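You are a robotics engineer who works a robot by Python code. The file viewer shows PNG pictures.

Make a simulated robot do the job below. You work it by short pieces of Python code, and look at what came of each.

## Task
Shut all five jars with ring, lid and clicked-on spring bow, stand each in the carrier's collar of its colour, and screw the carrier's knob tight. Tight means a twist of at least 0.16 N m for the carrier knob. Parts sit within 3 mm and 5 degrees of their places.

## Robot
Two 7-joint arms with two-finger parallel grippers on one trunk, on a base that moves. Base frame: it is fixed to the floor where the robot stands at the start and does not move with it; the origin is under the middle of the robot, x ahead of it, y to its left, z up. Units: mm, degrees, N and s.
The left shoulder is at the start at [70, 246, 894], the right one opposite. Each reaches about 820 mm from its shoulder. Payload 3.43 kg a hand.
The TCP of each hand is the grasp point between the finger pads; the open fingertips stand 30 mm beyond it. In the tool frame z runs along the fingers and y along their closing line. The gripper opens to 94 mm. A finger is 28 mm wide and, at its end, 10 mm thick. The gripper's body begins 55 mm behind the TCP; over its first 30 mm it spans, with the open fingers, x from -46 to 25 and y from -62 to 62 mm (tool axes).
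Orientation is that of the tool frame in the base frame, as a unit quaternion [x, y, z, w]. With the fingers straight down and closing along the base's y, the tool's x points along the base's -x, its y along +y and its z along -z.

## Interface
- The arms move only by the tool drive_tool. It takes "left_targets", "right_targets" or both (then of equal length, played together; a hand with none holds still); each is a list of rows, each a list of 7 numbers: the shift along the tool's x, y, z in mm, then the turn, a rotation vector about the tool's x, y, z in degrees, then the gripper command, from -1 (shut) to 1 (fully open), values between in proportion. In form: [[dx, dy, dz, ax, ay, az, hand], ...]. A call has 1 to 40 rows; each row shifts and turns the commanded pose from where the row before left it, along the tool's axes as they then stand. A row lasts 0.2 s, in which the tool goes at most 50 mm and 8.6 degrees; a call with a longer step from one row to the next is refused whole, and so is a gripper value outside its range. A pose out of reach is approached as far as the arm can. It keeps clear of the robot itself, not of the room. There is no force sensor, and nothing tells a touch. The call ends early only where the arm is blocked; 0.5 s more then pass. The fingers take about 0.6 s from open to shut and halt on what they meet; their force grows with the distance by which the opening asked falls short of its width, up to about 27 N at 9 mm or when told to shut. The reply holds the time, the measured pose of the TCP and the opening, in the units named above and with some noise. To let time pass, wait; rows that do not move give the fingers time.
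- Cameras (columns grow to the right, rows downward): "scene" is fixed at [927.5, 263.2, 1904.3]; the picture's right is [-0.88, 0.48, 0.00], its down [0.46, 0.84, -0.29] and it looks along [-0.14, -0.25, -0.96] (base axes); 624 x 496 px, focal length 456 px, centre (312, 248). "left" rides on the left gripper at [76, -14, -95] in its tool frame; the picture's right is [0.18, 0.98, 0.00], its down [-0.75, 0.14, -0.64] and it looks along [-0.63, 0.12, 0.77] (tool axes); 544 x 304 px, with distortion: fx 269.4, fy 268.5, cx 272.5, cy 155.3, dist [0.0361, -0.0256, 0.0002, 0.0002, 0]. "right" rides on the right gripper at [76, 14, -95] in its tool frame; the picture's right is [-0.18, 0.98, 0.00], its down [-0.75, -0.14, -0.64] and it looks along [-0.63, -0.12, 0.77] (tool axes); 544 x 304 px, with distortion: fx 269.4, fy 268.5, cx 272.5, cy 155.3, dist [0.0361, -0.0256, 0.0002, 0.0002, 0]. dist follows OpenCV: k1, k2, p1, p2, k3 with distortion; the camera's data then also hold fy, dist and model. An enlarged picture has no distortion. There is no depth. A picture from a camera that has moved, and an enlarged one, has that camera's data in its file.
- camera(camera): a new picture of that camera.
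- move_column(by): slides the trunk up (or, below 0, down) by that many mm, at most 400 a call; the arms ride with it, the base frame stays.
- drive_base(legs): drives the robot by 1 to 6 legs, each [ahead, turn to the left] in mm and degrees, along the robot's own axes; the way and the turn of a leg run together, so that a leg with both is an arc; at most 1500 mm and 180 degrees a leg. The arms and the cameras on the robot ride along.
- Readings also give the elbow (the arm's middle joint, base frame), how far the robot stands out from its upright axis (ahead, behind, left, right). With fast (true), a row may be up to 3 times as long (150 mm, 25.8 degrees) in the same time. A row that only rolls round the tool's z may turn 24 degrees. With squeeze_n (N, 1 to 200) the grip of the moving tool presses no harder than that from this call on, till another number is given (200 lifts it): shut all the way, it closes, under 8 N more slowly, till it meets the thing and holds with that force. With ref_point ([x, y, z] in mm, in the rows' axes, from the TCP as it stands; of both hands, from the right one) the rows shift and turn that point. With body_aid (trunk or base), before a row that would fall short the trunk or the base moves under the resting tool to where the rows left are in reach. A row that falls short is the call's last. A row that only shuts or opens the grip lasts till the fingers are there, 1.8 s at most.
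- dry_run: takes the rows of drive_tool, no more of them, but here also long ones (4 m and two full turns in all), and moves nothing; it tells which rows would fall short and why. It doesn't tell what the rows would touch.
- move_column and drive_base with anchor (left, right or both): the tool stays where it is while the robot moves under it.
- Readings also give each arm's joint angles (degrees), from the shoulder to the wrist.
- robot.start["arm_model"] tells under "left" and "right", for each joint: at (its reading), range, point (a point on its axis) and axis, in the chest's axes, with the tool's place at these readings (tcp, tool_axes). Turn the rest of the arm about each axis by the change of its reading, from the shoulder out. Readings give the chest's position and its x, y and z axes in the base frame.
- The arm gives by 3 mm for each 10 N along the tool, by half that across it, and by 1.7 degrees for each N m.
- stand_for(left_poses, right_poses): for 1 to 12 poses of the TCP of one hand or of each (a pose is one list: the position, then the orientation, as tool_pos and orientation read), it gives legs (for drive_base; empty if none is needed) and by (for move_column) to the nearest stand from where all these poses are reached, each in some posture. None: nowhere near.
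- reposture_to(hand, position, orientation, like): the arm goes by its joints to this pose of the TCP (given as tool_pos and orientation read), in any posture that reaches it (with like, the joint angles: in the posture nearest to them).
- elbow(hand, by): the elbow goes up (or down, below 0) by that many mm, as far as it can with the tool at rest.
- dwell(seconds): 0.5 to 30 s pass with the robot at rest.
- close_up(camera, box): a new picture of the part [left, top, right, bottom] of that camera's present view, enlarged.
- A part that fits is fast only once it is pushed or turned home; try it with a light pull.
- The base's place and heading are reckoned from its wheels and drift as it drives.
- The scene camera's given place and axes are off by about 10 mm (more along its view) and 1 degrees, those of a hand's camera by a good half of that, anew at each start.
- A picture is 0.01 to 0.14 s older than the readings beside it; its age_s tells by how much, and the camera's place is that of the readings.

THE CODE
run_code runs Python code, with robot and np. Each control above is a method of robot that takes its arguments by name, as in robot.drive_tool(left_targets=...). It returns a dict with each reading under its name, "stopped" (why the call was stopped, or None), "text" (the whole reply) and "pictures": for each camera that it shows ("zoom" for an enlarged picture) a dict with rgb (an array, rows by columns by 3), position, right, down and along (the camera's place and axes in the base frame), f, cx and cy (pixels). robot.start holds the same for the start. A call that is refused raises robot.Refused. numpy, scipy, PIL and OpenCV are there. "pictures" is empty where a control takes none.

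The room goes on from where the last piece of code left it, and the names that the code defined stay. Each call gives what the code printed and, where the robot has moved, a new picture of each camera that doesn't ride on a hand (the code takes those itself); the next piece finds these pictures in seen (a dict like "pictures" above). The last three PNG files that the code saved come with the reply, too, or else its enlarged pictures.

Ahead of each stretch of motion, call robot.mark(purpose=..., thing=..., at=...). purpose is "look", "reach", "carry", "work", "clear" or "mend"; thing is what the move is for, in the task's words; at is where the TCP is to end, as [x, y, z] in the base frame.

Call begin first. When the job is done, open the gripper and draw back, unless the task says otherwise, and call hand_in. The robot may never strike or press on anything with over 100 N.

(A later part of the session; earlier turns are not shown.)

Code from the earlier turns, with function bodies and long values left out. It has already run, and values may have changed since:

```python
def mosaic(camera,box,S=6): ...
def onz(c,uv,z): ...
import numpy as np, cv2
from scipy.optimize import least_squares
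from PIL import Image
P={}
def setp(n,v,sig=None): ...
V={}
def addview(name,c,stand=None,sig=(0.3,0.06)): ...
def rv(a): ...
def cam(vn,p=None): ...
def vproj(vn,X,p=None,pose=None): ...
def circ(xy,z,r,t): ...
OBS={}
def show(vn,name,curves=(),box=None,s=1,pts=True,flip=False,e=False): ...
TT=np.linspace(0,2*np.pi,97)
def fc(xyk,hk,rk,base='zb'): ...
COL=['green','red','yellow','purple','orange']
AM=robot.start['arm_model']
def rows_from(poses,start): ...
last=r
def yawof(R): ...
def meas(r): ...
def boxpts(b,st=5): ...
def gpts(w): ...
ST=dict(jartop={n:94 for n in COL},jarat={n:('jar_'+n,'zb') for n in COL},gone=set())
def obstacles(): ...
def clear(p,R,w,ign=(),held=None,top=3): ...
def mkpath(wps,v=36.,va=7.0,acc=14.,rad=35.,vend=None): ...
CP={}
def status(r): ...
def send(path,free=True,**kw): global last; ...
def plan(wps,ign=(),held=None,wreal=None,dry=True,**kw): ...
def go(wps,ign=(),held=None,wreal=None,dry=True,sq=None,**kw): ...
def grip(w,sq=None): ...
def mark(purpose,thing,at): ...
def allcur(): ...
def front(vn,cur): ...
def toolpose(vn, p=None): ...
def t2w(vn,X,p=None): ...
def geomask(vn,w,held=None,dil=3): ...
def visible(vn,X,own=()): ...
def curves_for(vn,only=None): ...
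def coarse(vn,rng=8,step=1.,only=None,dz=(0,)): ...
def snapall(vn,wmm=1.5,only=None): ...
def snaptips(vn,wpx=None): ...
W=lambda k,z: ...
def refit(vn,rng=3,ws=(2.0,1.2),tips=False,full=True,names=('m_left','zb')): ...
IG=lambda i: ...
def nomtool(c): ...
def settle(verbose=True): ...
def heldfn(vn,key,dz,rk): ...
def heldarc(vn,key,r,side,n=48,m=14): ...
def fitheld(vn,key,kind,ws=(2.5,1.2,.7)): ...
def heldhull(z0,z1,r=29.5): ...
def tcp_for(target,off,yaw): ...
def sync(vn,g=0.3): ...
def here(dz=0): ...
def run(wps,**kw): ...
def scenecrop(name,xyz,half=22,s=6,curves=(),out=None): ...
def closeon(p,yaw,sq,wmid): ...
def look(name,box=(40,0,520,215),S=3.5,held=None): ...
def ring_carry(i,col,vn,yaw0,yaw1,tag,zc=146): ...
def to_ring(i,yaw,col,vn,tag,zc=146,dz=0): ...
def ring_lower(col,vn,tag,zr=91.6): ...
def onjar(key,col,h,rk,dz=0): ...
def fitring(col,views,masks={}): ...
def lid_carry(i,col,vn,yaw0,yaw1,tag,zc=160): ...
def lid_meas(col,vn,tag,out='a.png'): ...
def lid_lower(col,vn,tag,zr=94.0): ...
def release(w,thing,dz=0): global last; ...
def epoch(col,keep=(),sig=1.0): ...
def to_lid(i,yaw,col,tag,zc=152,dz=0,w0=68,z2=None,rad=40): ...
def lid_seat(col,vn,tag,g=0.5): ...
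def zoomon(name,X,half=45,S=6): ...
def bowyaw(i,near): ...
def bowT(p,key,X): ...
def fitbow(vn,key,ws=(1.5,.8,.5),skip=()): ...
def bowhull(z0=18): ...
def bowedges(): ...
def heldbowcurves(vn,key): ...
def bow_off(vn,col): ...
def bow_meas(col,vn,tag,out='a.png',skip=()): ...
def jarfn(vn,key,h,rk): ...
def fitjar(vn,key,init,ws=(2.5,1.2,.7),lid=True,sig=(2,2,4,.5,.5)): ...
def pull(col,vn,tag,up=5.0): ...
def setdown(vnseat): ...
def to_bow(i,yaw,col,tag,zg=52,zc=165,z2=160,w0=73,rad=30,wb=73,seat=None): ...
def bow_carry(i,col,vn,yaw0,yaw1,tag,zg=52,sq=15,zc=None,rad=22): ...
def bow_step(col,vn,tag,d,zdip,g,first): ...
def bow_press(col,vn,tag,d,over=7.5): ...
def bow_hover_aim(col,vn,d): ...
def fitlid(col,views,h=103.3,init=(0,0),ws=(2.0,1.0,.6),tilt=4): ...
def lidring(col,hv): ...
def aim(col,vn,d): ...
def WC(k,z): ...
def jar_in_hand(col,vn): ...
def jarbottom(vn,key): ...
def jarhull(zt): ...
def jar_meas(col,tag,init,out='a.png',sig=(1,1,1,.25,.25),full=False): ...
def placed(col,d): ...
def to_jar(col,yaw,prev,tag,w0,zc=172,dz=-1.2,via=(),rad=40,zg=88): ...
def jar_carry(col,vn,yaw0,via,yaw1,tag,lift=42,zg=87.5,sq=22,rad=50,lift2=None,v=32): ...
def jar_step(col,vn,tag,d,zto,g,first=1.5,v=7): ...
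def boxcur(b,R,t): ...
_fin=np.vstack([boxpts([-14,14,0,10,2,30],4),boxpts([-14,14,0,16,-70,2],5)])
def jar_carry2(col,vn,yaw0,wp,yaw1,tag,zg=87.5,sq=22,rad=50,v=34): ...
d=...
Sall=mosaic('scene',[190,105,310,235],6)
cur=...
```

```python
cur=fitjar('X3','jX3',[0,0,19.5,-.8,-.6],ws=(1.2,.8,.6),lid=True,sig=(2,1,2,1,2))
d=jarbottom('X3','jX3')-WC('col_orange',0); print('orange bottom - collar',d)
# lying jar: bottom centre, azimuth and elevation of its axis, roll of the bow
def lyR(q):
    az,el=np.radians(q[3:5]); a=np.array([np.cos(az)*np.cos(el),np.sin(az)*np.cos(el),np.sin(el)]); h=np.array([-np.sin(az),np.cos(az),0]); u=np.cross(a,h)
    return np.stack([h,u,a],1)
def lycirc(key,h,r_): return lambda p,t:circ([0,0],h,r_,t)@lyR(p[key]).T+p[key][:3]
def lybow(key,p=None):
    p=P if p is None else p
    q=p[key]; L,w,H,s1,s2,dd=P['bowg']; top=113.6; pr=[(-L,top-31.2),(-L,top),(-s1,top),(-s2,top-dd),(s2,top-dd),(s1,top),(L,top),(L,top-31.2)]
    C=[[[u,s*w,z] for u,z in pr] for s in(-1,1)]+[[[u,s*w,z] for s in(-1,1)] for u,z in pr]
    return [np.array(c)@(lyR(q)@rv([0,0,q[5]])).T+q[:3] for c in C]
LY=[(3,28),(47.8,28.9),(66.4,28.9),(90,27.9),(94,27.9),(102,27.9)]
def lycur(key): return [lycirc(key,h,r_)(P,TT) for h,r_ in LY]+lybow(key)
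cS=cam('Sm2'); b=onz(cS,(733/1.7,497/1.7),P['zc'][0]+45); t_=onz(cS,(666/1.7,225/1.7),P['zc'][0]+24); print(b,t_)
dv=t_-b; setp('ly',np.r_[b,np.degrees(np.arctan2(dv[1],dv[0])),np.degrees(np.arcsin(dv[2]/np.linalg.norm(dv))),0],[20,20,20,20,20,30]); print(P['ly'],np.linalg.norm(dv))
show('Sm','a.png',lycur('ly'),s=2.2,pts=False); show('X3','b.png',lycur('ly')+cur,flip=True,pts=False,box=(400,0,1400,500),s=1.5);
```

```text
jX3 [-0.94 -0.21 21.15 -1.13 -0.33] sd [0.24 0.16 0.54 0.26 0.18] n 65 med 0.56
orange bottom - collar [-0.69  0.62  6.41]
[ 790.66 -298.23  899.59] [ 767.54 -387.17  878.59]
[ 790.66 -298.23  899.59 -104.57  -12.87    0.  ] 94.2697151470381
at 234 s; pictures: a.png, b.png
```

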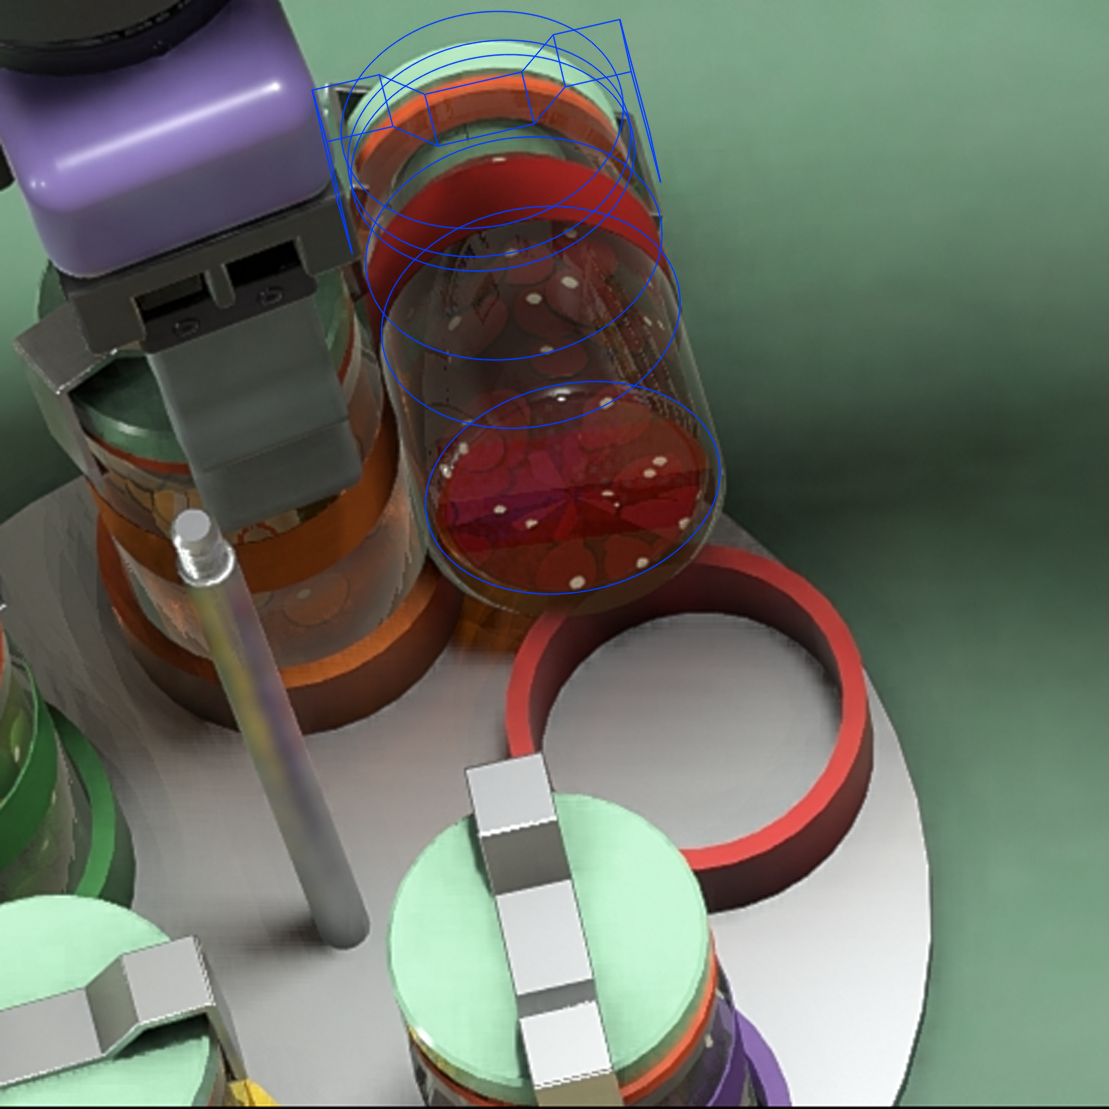

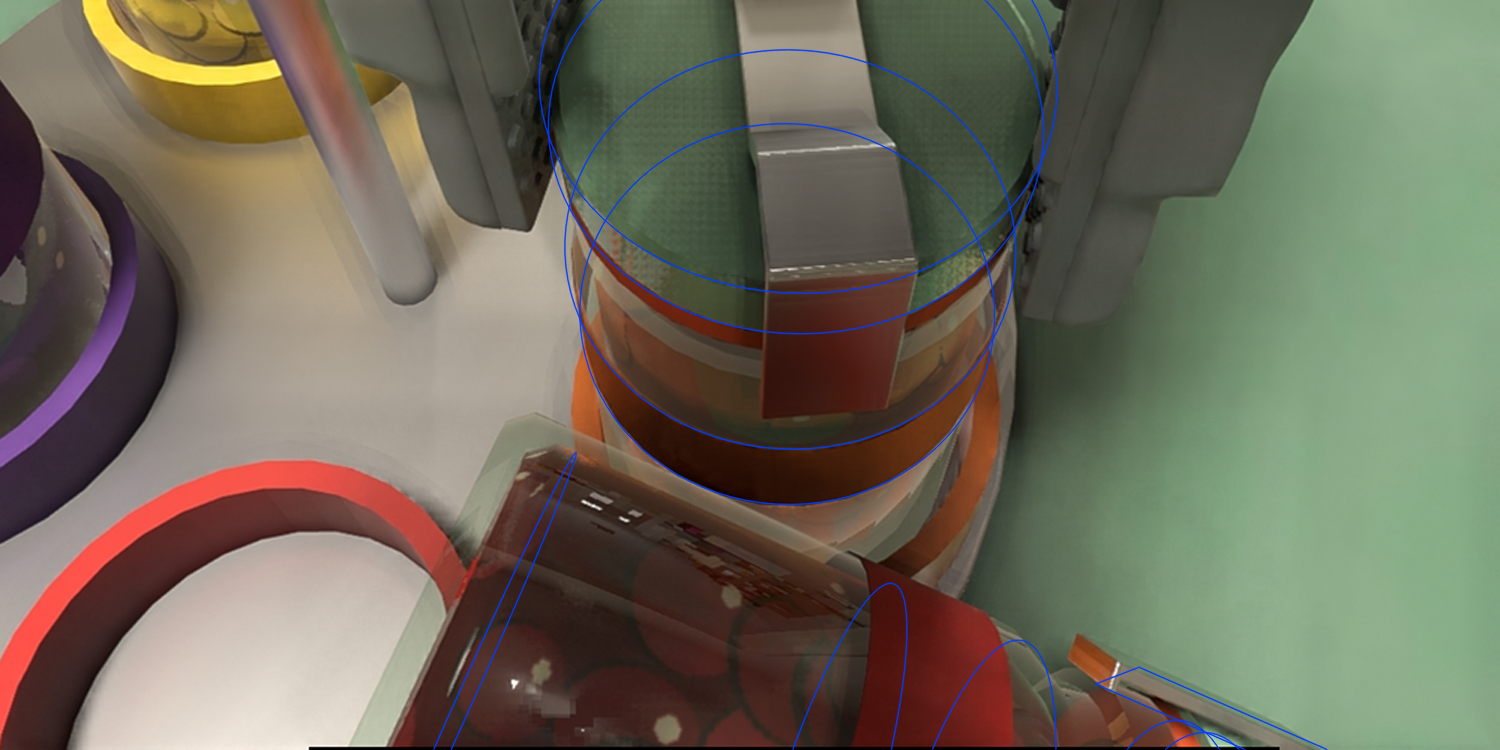

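```python
import inspect
print([k for k in V])
print({k:np.round(v,1) for k,v in P.items() if not k.startswith(('v_','j','h'+'R','ring','lid','bow')) })
print({k:np.round(v,1) for k,v in P.items() if k.startswith(('jc_','jar_','ly'))})
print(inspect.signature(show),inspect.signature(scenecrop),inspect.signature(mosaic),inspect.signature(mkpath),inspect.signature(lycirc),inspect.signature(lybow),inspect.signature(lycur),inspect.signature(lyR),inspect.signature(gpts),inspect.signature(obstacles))
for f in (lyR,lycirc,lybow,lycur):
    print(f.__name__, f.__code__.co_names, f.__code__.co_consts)
print(last.keys())
print(V['Sm2']['rgb'].shape,V['X3']['rgb'].shape)
show('X3','a.png',[],flip=True,s=1.0,pts=False)
show('Sm2','b.png',[],s=1.0,pts=False)
```

```text
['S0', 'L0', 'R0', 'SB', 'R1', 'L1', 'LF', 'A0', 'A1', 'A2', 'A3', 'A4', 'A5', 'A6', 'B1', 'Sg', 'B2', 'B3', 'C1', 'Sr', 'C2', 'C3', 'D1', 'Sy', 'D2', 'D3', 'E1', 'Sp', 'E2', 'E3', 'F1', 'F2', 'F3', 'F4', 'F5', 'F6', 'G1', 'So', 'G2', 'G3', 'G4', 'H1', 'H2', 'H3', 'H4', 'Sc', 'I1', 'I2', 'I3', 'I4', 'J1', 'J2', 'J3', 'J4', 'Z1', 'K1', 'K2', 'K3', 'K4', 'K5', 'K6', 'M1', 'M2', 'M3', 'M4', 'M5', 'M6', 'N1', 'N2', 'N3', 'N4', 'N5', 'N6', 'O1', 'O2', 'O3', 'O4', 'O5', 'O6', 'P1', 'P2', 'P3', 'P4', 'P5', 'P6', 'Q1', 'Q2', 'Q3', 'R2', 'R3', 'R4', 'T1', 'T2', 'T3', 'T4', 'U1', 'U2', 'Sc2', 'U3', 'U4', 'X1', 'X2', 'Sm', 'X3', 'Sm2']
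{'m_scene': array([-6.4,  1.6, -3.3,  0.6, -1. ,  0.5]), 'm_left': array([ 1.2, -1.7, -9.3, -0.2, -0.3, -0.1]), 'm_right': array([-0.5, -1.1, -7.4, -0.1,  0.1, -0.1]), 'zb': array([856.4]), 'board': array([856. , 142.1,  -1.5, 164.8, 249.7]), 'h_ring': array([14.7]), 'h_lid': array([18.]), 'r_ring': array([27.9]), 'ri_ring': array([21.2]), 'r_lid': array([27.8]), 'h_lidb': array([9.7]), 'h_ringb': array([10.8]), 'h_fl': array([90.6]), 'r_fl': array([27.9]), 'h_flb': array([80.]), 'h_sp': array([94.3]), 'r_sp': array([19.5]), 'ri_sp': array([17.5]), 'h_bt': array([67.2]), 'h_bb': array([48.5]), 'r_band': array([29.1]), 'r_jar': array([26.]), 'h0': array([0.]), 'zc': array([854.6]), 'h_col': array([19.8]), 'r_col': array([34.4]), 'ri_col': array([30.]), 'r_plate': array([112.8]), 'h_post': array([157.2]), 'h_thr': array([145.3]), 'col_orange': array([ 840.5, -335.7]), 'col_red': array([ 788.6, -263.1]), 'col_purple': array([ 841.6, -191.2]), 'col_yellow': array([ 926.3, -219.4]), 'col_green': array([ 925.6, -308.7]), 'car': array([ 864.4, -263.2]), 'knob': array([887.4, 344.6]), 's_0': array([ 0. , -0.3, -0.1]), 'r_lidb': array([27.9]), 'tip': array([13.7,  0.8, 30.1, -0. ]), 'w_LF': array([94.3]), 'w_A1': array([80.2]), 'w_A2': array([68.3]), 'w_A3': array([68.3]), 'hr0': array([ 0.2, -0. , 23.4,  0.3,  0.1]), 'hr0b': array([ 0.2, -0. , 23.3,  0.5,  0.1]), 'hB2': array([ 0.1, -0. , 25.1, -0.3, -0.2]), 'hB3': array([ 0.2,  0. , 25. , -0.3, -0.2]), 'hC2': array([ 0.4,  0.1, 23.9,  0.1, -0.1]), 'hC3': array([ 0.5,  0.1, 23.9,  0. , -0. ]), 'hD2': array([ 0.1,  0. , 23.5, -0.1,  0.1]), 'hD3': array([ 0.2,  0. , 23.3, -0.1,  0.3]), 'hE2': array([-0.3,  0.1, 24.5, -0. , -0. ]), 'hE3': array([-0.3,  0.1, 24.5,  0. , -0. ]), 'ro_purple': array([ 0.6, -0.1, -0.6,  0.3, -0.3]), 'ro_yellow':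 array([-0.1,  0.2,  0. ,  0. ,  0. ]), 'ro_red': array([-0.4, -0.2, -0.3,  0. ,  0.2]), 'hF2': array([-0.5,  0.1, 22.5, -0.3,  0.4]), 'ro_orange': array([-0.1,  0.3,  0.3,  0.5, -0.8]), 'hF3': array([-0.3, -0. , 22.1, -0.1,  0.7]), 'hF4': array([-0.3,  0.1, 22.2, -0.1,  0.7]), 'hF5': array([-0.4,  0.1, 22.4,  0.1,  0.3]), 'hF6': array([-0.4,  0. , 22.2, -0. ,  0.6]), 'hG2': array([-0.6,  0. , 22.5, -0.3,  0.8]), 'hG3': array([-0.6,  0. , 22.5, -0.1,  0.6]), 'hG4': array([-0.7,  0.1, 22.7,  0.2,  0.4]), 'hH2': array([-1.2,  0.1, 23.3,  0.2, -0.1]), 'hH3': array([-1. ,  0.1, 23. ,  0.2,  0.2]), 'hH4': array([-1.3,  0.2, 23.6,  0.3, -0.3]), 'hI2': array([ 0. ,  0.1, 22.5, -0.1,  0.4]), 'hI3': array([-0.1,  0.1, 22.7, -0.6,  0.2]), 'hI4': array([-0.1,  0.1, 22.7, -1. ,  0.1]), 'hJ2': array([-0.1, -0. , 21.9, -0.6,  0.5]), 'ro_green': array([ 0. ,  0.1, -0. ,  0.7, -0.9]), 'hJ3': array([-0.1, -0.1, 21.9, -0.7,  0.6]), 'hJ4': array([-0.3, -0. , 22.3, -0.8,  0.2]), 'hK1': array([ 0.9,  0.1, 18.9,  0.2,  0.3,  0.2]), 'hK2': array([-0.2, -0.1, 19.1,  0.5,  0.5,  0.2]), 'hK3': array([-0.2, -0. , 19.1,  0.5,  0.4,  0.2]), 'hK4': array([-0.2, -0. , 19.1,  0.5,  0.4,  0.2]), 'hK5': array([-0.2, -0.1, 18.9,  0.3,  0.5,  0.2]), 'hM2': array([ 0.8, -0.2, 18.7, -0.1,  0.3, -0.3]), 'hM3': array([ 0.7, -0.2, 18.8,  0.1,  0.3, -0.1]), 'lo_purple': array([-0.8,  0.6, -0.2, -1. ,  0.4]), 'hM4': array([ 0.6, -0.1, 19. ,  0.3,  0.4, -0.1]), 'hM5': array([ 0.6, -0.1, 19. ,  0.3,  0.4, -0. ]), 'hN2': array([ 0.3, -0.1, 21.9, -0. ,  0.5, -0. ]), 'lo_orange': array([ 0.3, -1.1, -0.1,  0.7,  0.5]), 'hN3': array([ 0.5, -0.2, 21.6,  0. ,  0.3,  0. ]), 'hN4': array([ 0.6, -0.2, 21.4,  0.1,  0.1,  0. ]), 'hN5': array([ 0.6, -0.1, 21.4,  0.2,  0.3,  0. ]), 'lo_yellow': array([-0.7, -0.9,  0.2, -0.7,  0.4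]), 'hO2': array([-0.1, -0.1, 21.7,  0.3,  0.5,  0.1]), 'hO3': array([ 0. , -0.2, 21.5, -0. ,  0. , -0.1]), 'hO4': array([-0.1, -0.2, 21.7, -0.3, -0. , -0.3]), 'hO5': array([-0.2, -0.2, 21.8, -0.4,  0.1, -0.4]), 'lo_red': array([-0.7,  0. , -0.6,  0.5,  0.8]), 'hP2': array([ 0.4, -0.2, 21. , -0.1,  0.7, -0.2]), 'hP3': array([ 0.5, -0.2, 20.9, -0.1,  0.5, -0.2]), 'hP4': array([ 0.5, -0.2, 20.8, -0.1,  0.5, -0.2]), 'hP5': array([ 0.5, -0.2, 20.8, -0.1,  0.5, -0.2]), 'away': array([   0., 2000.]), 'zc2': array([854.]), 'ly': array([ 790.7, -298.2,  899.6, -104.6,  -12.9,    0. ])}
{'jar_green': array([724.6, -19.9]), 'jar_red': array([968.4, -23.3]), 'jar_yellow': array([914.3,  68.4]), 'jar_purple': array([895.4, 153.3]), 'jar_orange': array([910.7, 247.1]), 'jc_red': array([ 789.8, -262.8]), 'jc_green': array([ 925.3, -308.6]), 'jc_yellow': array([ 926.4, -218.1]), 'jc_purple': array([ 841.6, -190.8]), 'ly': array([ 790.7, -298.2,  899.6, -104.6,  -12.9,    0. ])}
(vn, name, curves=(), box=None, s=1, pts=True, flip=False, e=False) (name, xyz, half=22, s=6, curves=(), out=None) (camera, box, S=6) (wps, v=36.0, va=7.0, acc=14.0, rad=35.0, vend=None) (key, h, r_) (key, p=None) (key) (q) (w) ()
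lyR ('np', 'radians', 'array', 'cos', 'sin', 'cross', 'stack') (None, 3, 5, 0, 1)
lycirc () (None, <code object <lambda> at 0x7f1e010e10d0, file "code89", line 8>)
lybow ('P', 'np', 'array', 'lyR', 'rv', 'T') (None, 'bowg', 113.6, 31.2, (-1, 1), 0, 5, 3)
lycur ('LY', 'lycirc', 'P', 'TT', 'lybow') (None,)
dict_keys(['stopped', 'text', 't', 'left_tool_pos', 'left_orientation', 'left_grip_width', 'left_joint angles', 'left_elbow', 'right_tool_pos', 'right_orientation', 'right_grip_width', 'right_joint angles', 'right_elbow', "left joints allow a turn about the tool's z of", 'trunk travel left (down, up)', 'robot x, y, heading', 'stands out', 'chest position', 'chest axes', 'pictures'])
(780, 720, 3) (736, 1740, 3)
at 234 s; pictures: a.png, b.png
```

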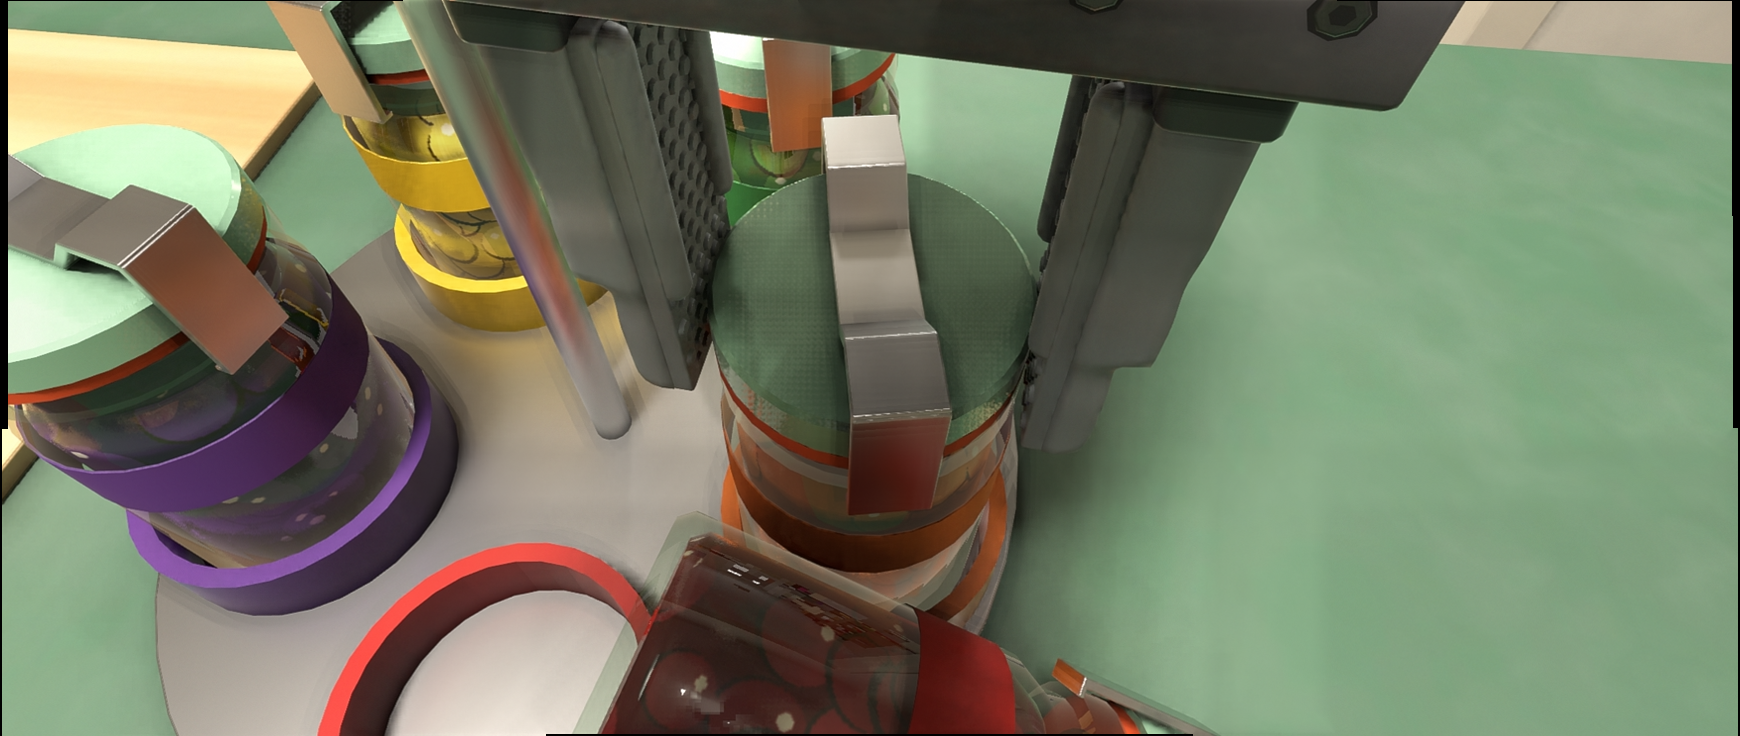

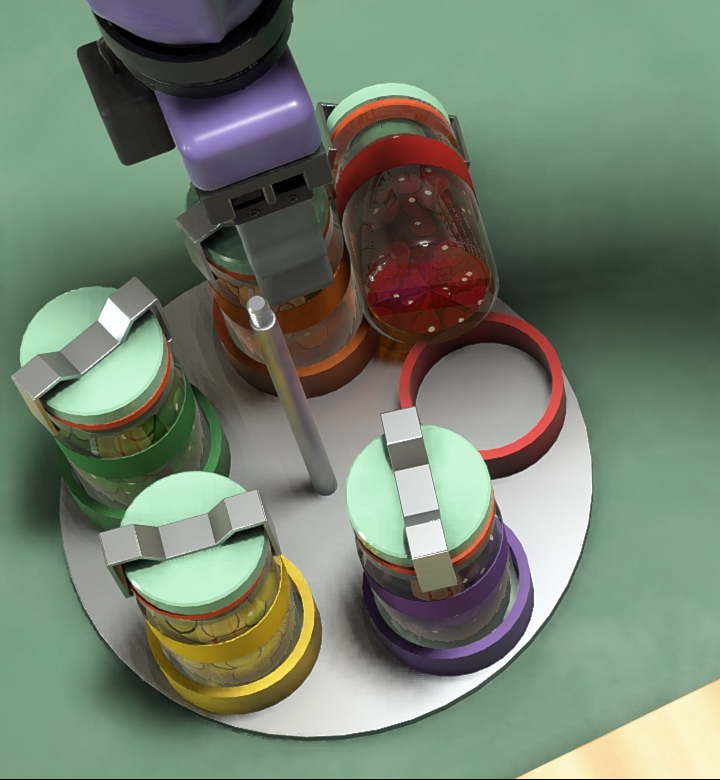

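```python
print(LY)
print(P['bowg'] if 'bowg' in P else None)
print(last['left_joint angles'], AM['left']['range'])
print(last['chest position'],last['chest axes'],last['trunk travel left (down, up)'],last['stands out'])
c=robot.camera(camera='scene')['pictures']['scene']
Image.fromarray(c['rgb']).resize((1248,992),Image.LANCZOS).save('c.png')
show('Sm2','a.png',lycur('ly'),box=(280,50,560,400),s=3.5,pts=False)
show('X3','b.png',front('X3',lycur('ly')),box=(400,0,1300,300),s=2,flip=True,pts=False)
```

```text
[(3, 28), (47.8, 28.9), (66.4, 28.9), (90, 27.9), (94, 27.9), (102, 27.9)]
[30.94  6.97 32.53 17.51  9.73  8.03]
[123.4, -3.8, -36.5, 74.0, 57.2, -72.2, 37.1] [[-66.0, 170.0], [-23.0, 147.0], [-147.0, 147.0], [2.0, 144.0], [-164.0, 164.0], [-164.0, 164.0], [-172.0, 172.0]]
[196.6, -21.5, 1160.8] [[0.4637, -0.886, 0.0003], [0.886, 0.4637, 0.0004], [-0.0005, 0.0001, 1.0]] [-741.0, 99.0] [629.0, 272.0, 478.0, 418.0]
at 234 s; pictures: c.png, a.png, b.png
```

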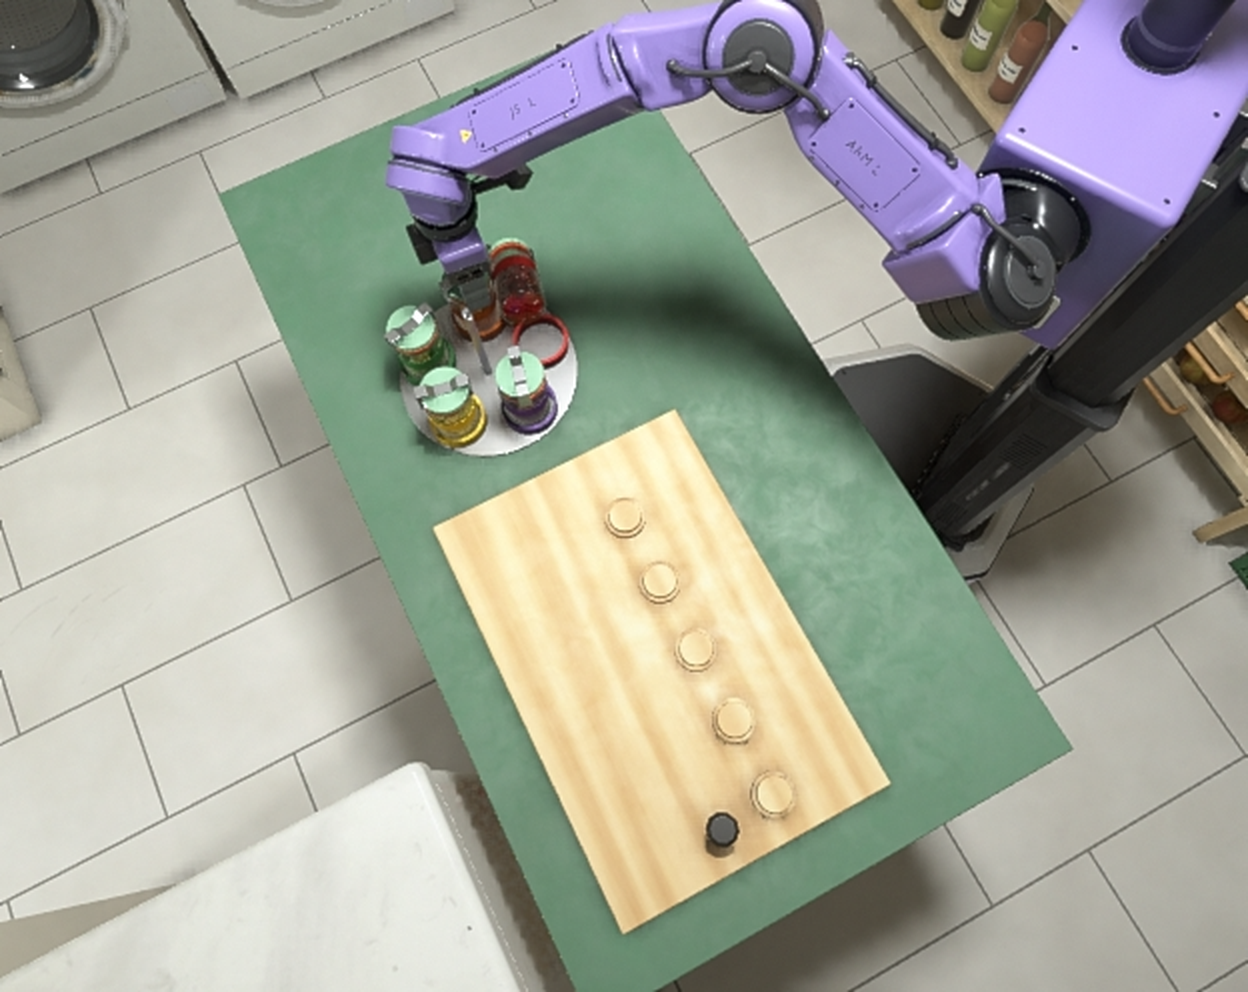

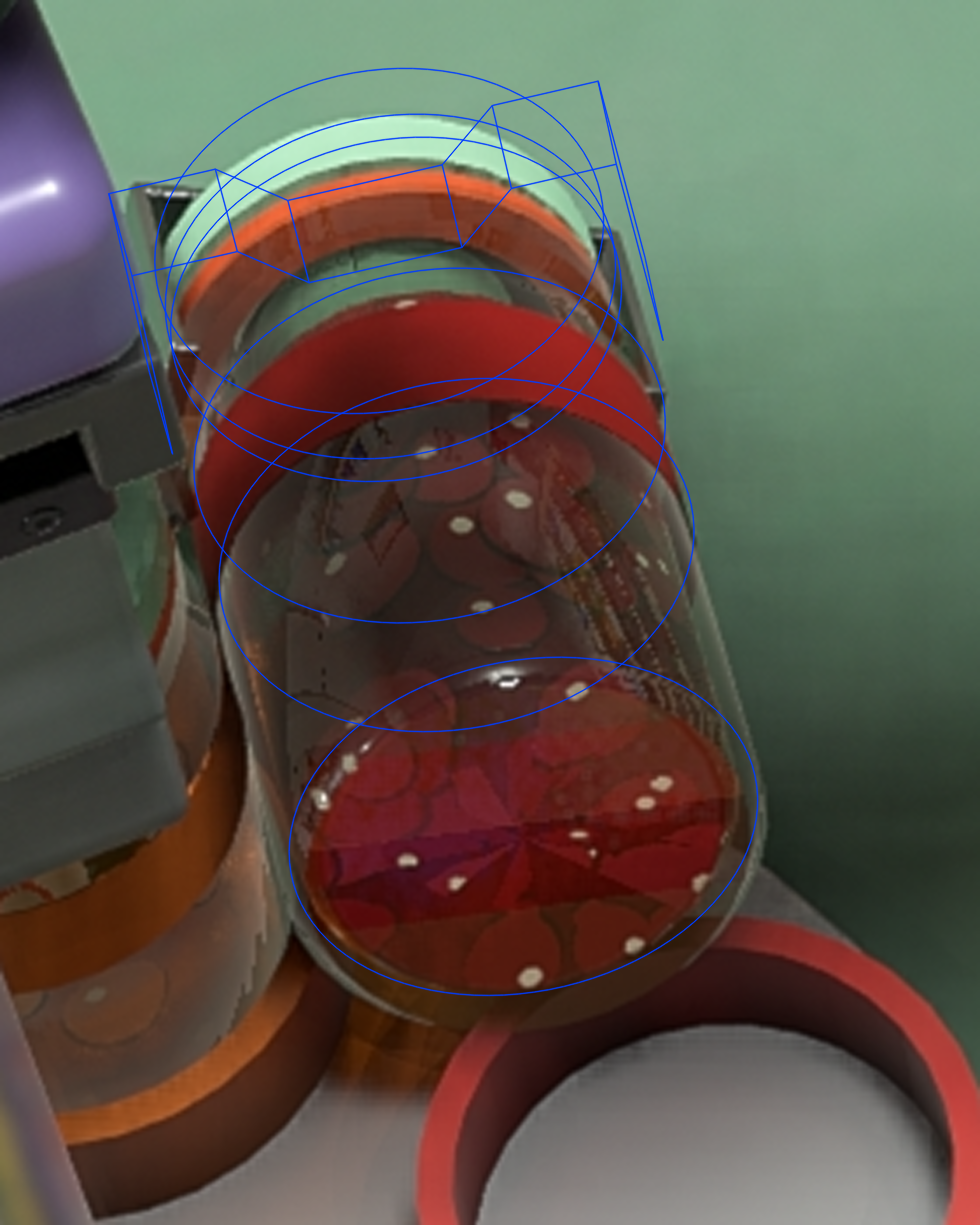

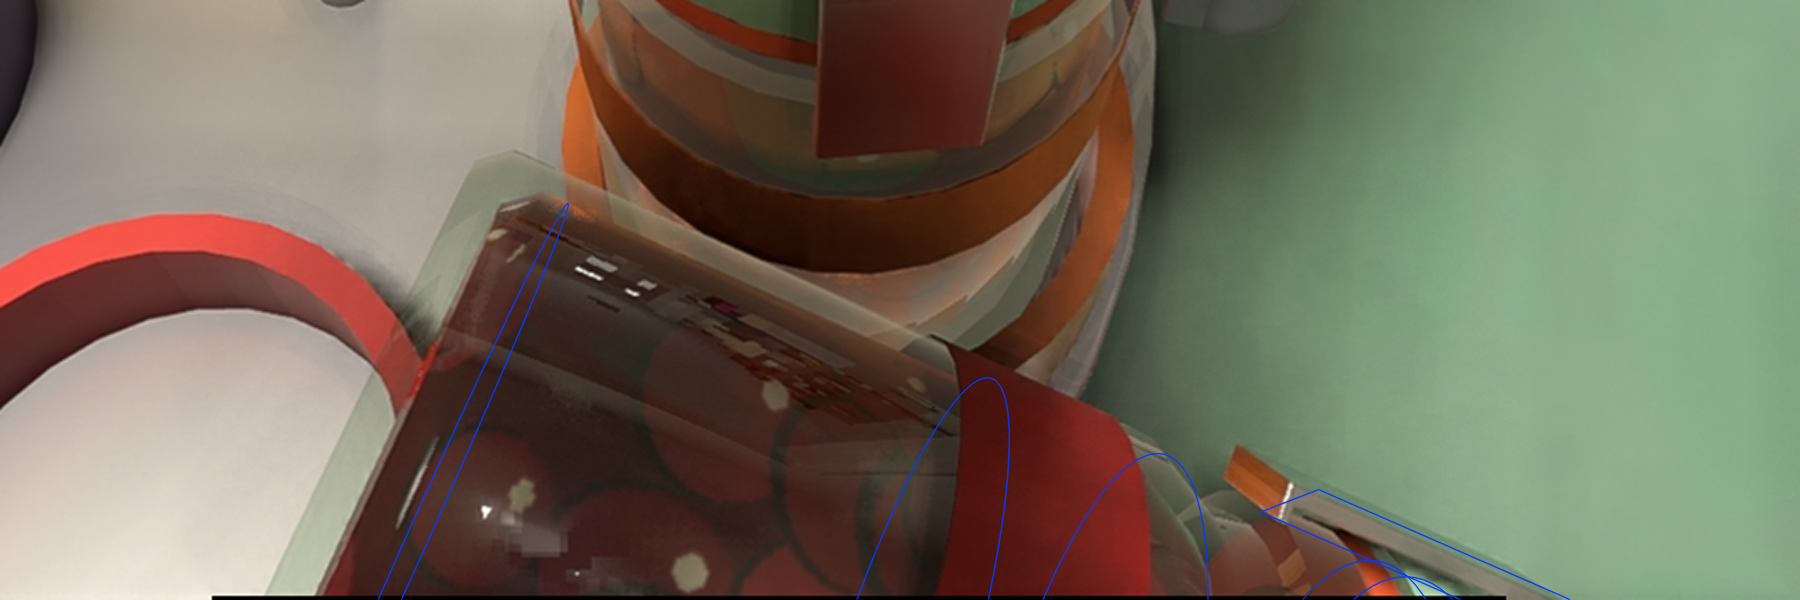

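```python
print(lyR(P['ly']), lybow('ly')[0] if isinstance(lybow('ly'),list) else lybow('ly'))
def lyF(q):
    az,el,ro=np.radians(q[3:6]); a=np.array([np.cos(el)*np.cos(az),np.cos(el)*np.sin(az),np.sin(el)])
    u=np.array([-np.sin(az),np.cos(az),0]); w=np.cross(a,u)   # u horizontal (towards +x here), w up
    return np.stack([u*np.cos(ro)+w*np.sin(ro),-u*np.sin(ro)+w*np.cos(ro),a],1)
def lyP(q,X): return q[:3]+np.asarray(X,float)@lyF(q).T
print(lyF(P['ly']))
A=lambda X,Y:np.array([280+(X+.5)/3.5-.5,50+(Y+.5)/3.5-.5]); B=lambda X,Y:np.array([1300-(X+.5)/2-.5,300-(Y+.5)/2-.5])
pts=[('Sm2',(31,7,113.6),A(133,185)),('Sm2',(-31,7,113.6),A(607,229)),('Sm2',(-31,7,80.5),A(664,391)),('X3',(31,7,80.5),B(1293,485)),('X3',(31,-7,80.5),B(1240,446))]
cir=[('Sm2',67.2,29.1,[A(*p) for p in[(235,398),(290,335),(350,305),(420,293),(500,298),(570,322),(630,365)]]),
     ('Sm2',48.5,29.1,[A(*p) for p in[(232,550),(270,490),(340,430),(420,403),(490,398),(560,408),(630,442),(670,485)]]),
     ('Sm2',102.6,27.9,[A(*p) for p in[(185,215),(240,160),(310,127),(390,115),(470,128),(540,170),(580,215)]]),
     ('X3',48.5,29.1,[B(*p) for p in[(945,341),(958,375),(961,430),(955,510),(940,590)]]),
     ('X3',67.2,29.1,[B(*p) for p in[(1108,413),(1128,440),(1143,490),(1151,560)]]),
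     ('X3',0,26.3,[B(*p) for p in[(478,160),(420,272),(350,420),(270,590)]])]
tt=np.linspace(0,2*np.pi,721)
def res(q):
    r=[]
    for vn,X,uv in pts: r+=list((vproj(vn,lyP(q,[X]))[0]-uv)/(V[vn]['f']/ (1000 if vn[0]=='S' else 200)))
    for vn,h,rr,U in cir:
        C=vproj(vn,lyP(q,np.c_[rr*np.cos(tt),rr*np.sin(tt),np.full_like(tt,h)]))
        for uv in U:
            i=np.argmin(np.linalg.norm(C-uv,axis=1)); i=min(max(i,1),719); d=C[i+1]-C[i-1]; n=np.array([d[1],-d[0]])/np.linalg.norm(d)
            r.append((C[i]-uv)@n/(V[vn]['f']/(1000 if vn[0]=='S' else 200)))
    return np.array(r)
s=least_squares(res,np.r_[P['ly'][:5],15],loss='soft_l1',f_scale=.5); q=s.x; print(q,np.round(res(q),1))
def lyall(q):
    cur=[lyP(q,np.c_[r_*np.cos(TT),r_*np.sin(TT),np.full_like(TT,h)]) for h,r_ in[(0,26.3),(3,28.5),(48.5,29.1),(67.2,29.1),(80.5,27.9),(90.6,27.9),(102.6,27.9)]]
    for w in(-7,7): cur.append(lyP(q,[(-31,w,80.5),(-31,w,113.6),(-17.5,w,113.6),(-9.7,w,105.6),(9.7,w,105.6),(17.5,w,113.6),(31,w,113.6),(31,w,80.5)]))
    return cur
LQ=q.copy()
print('lowest of lid',lyP(q,np.c_[27.9*np.cos(tt),27.9*np.sin(tt),np.full_like(tt,102.6)])[:,2].min(),'bow',min(c[:,2].min() for c in lyall(q)[-2:]))
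ax=lyP(q,np.c_[np.zeros((115,2)),np.arange(115)]); d=np.linalg.norm(ax[:,:2]-P['col_orange'],axis=1); print('nearest to orange axis',d.min(),d.argmin())
show('Sm2','a.png',lyall(q),box=(280,50,560,400),s=3.,pts=False)
show('X3','b.png',front('X3',lyall(q)),box=(400,0,1300,300),s=2,flip=True,pts=False)
```

```text
[[ 0.97 -0.06 -0.25]
 [-0.25 -0.22 -0.94]
 [ 0.    0.97 -0.22]] [[ 740.9  -366.69  874.44]
 [ 733.25 -396.13  867.49]
 [ 746.25 -399.5   867.49]
 [ 755.74 -393.89  869.28]
 [ 774.57 -398.78  869.28]
 [ 780.13 -408.31  867.49]
 [ 793.13 -411.69  867.49]
 [ 800.78 -382.25  874.44]]
[[ 0.97 -0.06 -0.25]
 [-0.25 -0.22 -0.94]
 [ 0.    0.97 -0.22]]
[ 791.92 -292.76  905.99 -103.23  -17.08   26.16] [-0.1 -1.8  0.7  0.1  0.2  1.2  1.   0.5  0.9  1.3  0.3 -0.8 -0.9 -0.4 -0.   0.2 -0.1  0.2  0.2 -0.3 -0.1  0.2  0.2  0.2  0.3 -0.3 -0.4 -0.3 -0.   0.3  0.8
  0.5  0.1  0.2  0.2 -0.  -0.   0.2  1.1  1.2  1.   1.2 -0.1 -0.2 -0.2]
lowest of lid 849.1938918496126 bow 853.5622596475409
nearest to orange axis 57.14904647444512 32
at 234 s; pictures: a.png, b.png
```

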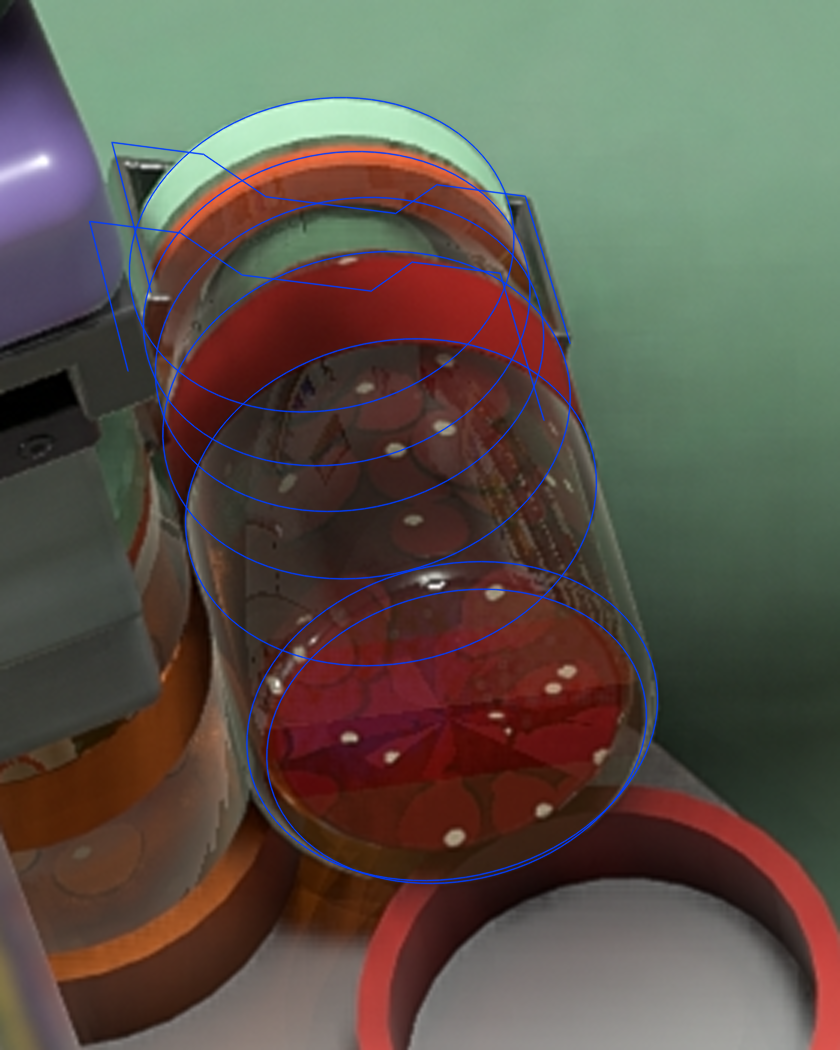

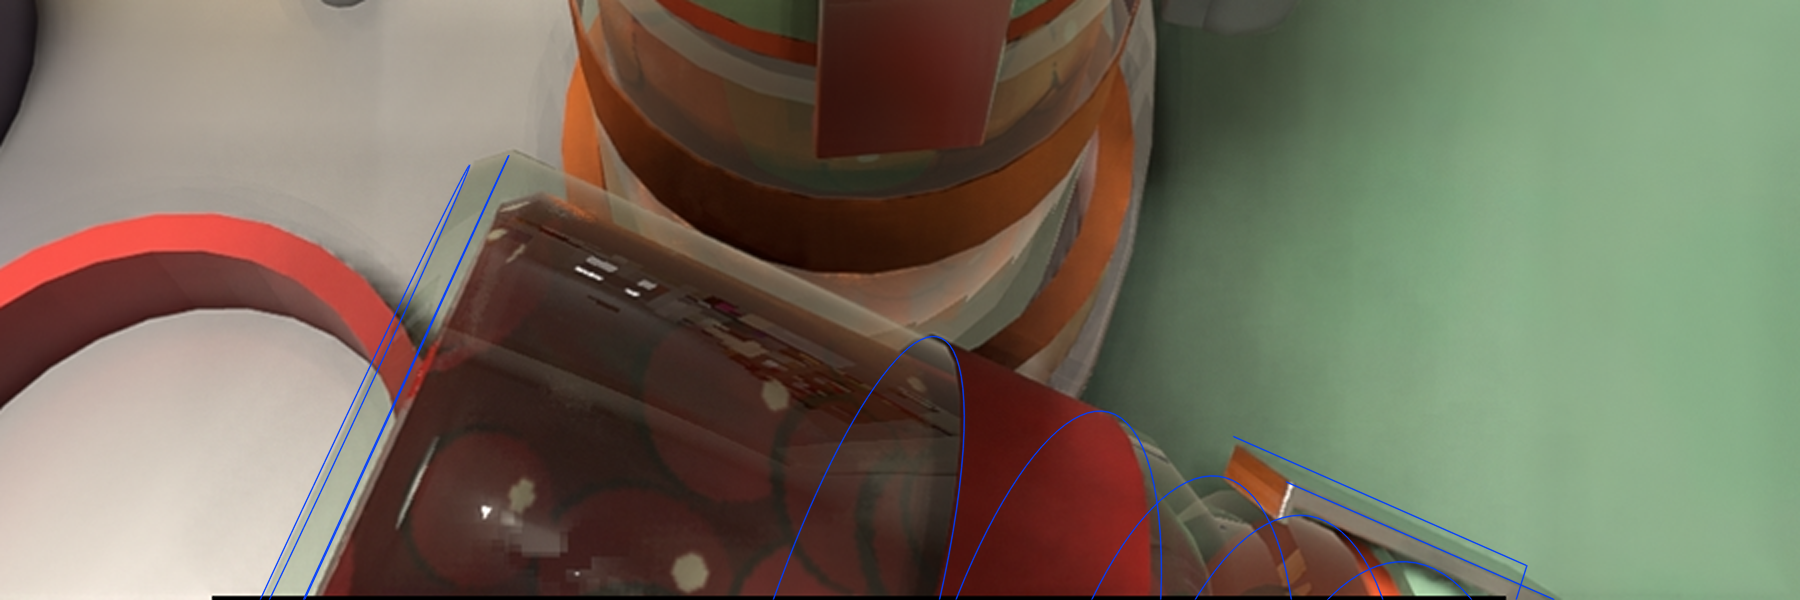

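```python
G=gpts(70); G=np.asarray(G) if not isinstance(G,(list,tuple,dict)) else G
print(type(G), getattr(G,'shape',None))
if hasattr(G,'shape'):
    for z0,z1 in[(-300,-190),(-190,-150),(-150,-125),(-125,-85),(-85,-55),(-55,-20),(-20,10),(10,31)]:
        m=(G[:,2]>=z0)&(G[:,2]<z1)
        if m.any(): print(z0,z1,G[m].min(0),G[m].max(0))
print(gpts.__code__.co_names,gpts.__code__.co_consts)
ob=obstacles(); print(type(ob),len(ob)); print(ob[:40] if isinstance(ob,list) else ob)
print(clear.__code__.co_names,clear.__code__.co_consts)
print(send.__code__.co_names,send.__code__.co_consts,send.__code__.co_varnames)
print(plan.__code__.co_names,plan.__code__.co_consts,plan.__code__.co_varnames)
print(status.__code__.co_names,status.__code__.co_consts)
for xy in[(877,-407.6),(870,-408),(885,-406)]:
    rows=rows_from([(here(24),CP['R'],-1),(np.r_[xy,CP['p'][2]+24],CP['R'],-1),(np.r_[xy,CP['p'][2]-13],CP['R'],-1)],(CP['p'],CP['R']))
    r=robot.dry_run(left_targets=rows); print(xy,r['text'])
```

```text
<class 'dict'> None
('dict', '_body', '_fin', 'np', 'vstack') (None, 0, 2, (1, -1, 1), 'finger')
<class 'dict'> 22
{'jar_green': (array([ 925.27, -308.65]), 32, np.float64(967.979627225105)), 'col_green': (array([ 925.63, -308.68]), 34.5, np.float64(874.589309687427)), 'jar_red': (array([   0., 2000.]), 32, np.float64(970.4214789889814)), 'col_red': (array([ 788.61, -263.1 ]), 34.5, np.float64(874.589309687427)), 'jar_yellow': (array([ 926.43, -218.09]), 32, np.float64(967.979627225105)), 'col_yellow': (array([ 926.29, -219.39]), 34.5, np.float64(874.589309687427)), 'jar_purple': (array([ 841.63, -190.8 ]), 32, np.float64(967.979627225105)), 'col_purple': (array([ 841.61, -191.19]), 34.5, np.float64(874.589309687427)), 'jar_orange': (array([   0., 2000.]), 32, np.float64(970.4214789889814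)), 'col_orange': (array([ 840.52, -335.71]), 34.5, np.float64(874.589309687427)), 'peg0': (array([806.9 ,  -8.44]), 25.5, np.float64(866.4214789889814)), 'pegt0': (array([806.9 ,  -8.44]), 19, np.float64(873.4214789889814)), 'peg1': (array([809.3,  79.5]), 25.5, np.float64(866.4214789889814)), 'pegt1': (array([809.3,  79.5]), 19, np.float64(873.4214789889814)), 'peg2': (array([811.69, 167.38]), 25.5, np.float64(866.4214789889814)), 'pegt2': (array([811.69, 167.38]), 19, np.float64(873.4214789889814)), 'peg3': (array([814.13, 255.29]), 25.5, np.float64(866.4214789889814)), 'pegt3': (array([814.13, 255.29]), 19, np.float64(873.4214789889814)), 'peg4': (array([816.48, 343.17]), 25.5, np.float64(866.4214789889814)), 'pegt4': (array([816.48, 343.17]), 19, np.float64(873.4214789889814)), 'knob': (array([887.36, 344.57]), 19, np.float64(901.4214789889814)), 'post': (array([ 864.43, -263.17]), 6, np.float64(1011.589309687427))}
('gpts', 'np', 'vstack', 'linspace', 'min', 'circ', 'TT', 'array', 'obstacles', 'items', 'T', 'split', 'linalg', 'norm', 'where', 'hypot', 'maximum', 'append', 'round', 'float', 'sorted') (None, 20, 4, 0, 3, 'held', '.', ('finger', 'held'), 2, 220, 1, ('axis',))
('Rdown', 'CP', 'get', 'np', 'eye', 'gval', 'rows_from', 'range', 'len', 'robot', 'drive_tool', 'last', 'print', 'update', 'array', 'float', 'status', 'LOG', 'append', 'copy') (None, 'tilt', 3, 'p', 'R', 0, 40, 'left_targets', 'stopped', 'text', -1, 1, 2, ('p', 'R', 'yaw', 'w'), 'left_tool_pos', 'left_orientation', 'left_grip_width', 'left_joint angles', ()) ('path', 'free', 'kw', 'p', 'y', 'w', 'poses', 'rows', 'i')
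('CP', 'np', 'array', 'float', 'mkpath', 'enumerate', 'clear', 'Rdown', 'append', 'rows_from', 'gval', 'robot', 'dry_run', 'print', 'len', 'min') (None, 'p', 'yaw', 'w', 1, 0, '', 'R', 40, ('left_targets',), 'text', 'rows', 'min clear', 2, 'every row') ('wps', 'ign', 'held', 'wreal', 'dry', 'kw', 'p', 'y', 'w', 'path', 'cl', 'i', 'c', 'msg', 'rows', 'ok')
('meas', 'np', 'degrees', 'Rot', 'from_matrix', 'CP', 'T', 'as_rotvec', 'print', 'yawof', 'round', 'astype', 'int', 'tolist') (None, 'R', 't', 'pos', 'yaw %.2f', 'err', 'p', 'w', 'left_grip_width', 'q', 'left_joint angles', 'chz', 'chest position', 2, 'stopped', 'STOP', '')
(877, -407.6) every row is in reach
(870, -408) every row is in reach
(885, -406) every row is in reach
at 234 s; pictures: scene
```

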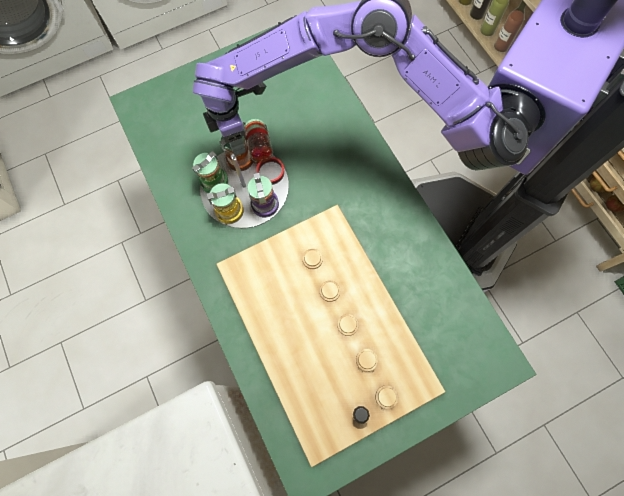

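```python
G=gpts(70)
for k,v in G.items(): print(k,v.shape,v.min(0),v.max(0))
print(_fin.min(0),_fin.max(0))
c=mosaic('scene',[170,40,290,170],6); addview('Sw',c)
R,t=toolpose('X3'); print(t)
cur=[]
def bx(b):
    x0,x1,y0,y1,z0,z1=b; C=np.array([[x0,y0,z0],[x1,y0,z0],[x1,y1,z0],[x0,y1,z0],[x0,y0,z0],[x0,y0,z1],[x1,y0,z1],[x1,y0,z0],[x1,y0,z1],[x1,y1,z1],[x1,y1,z0],[x1,y1,z1],[x0,y1,z1],[x0,y1,z0],[x0,y1,z1],[x0,y0,z1]],float); return C
cur=[t+bx(b)@R.T for b in[(-25,25,-50,50,-85,-55),(-46,-25,-22,22,-85,-55),(58,100,-32,4,-125,-82)]]
cur+=[t+np.c_[38*np.cos(TT),38*np.sin(TT),np.full_like(TT,z)]@R.T for z in(-120,-190)]
show('Sw','a.png',cur,s=1.5,pts=False); show('Sw','b.png',[],s=1.5,pts=False)
```

```text
body (1200, 3) [-46. -51. -85.] [ 25.  51. -55.]
wrist (600, 3) [ -60.  -65. -190.] [ 48.  65. -85.]
cam (194, 3) [  58.  -32. -125.] [100.   4. -82.]
finger (1152, 3) [-14. -51. -70.] [14. 51. 30.]
[-14.   0. -70.] [14. 16. 30.]
[ 838.   -335.24  972.13]
at 234 s; pictures: a.png, b.png
```

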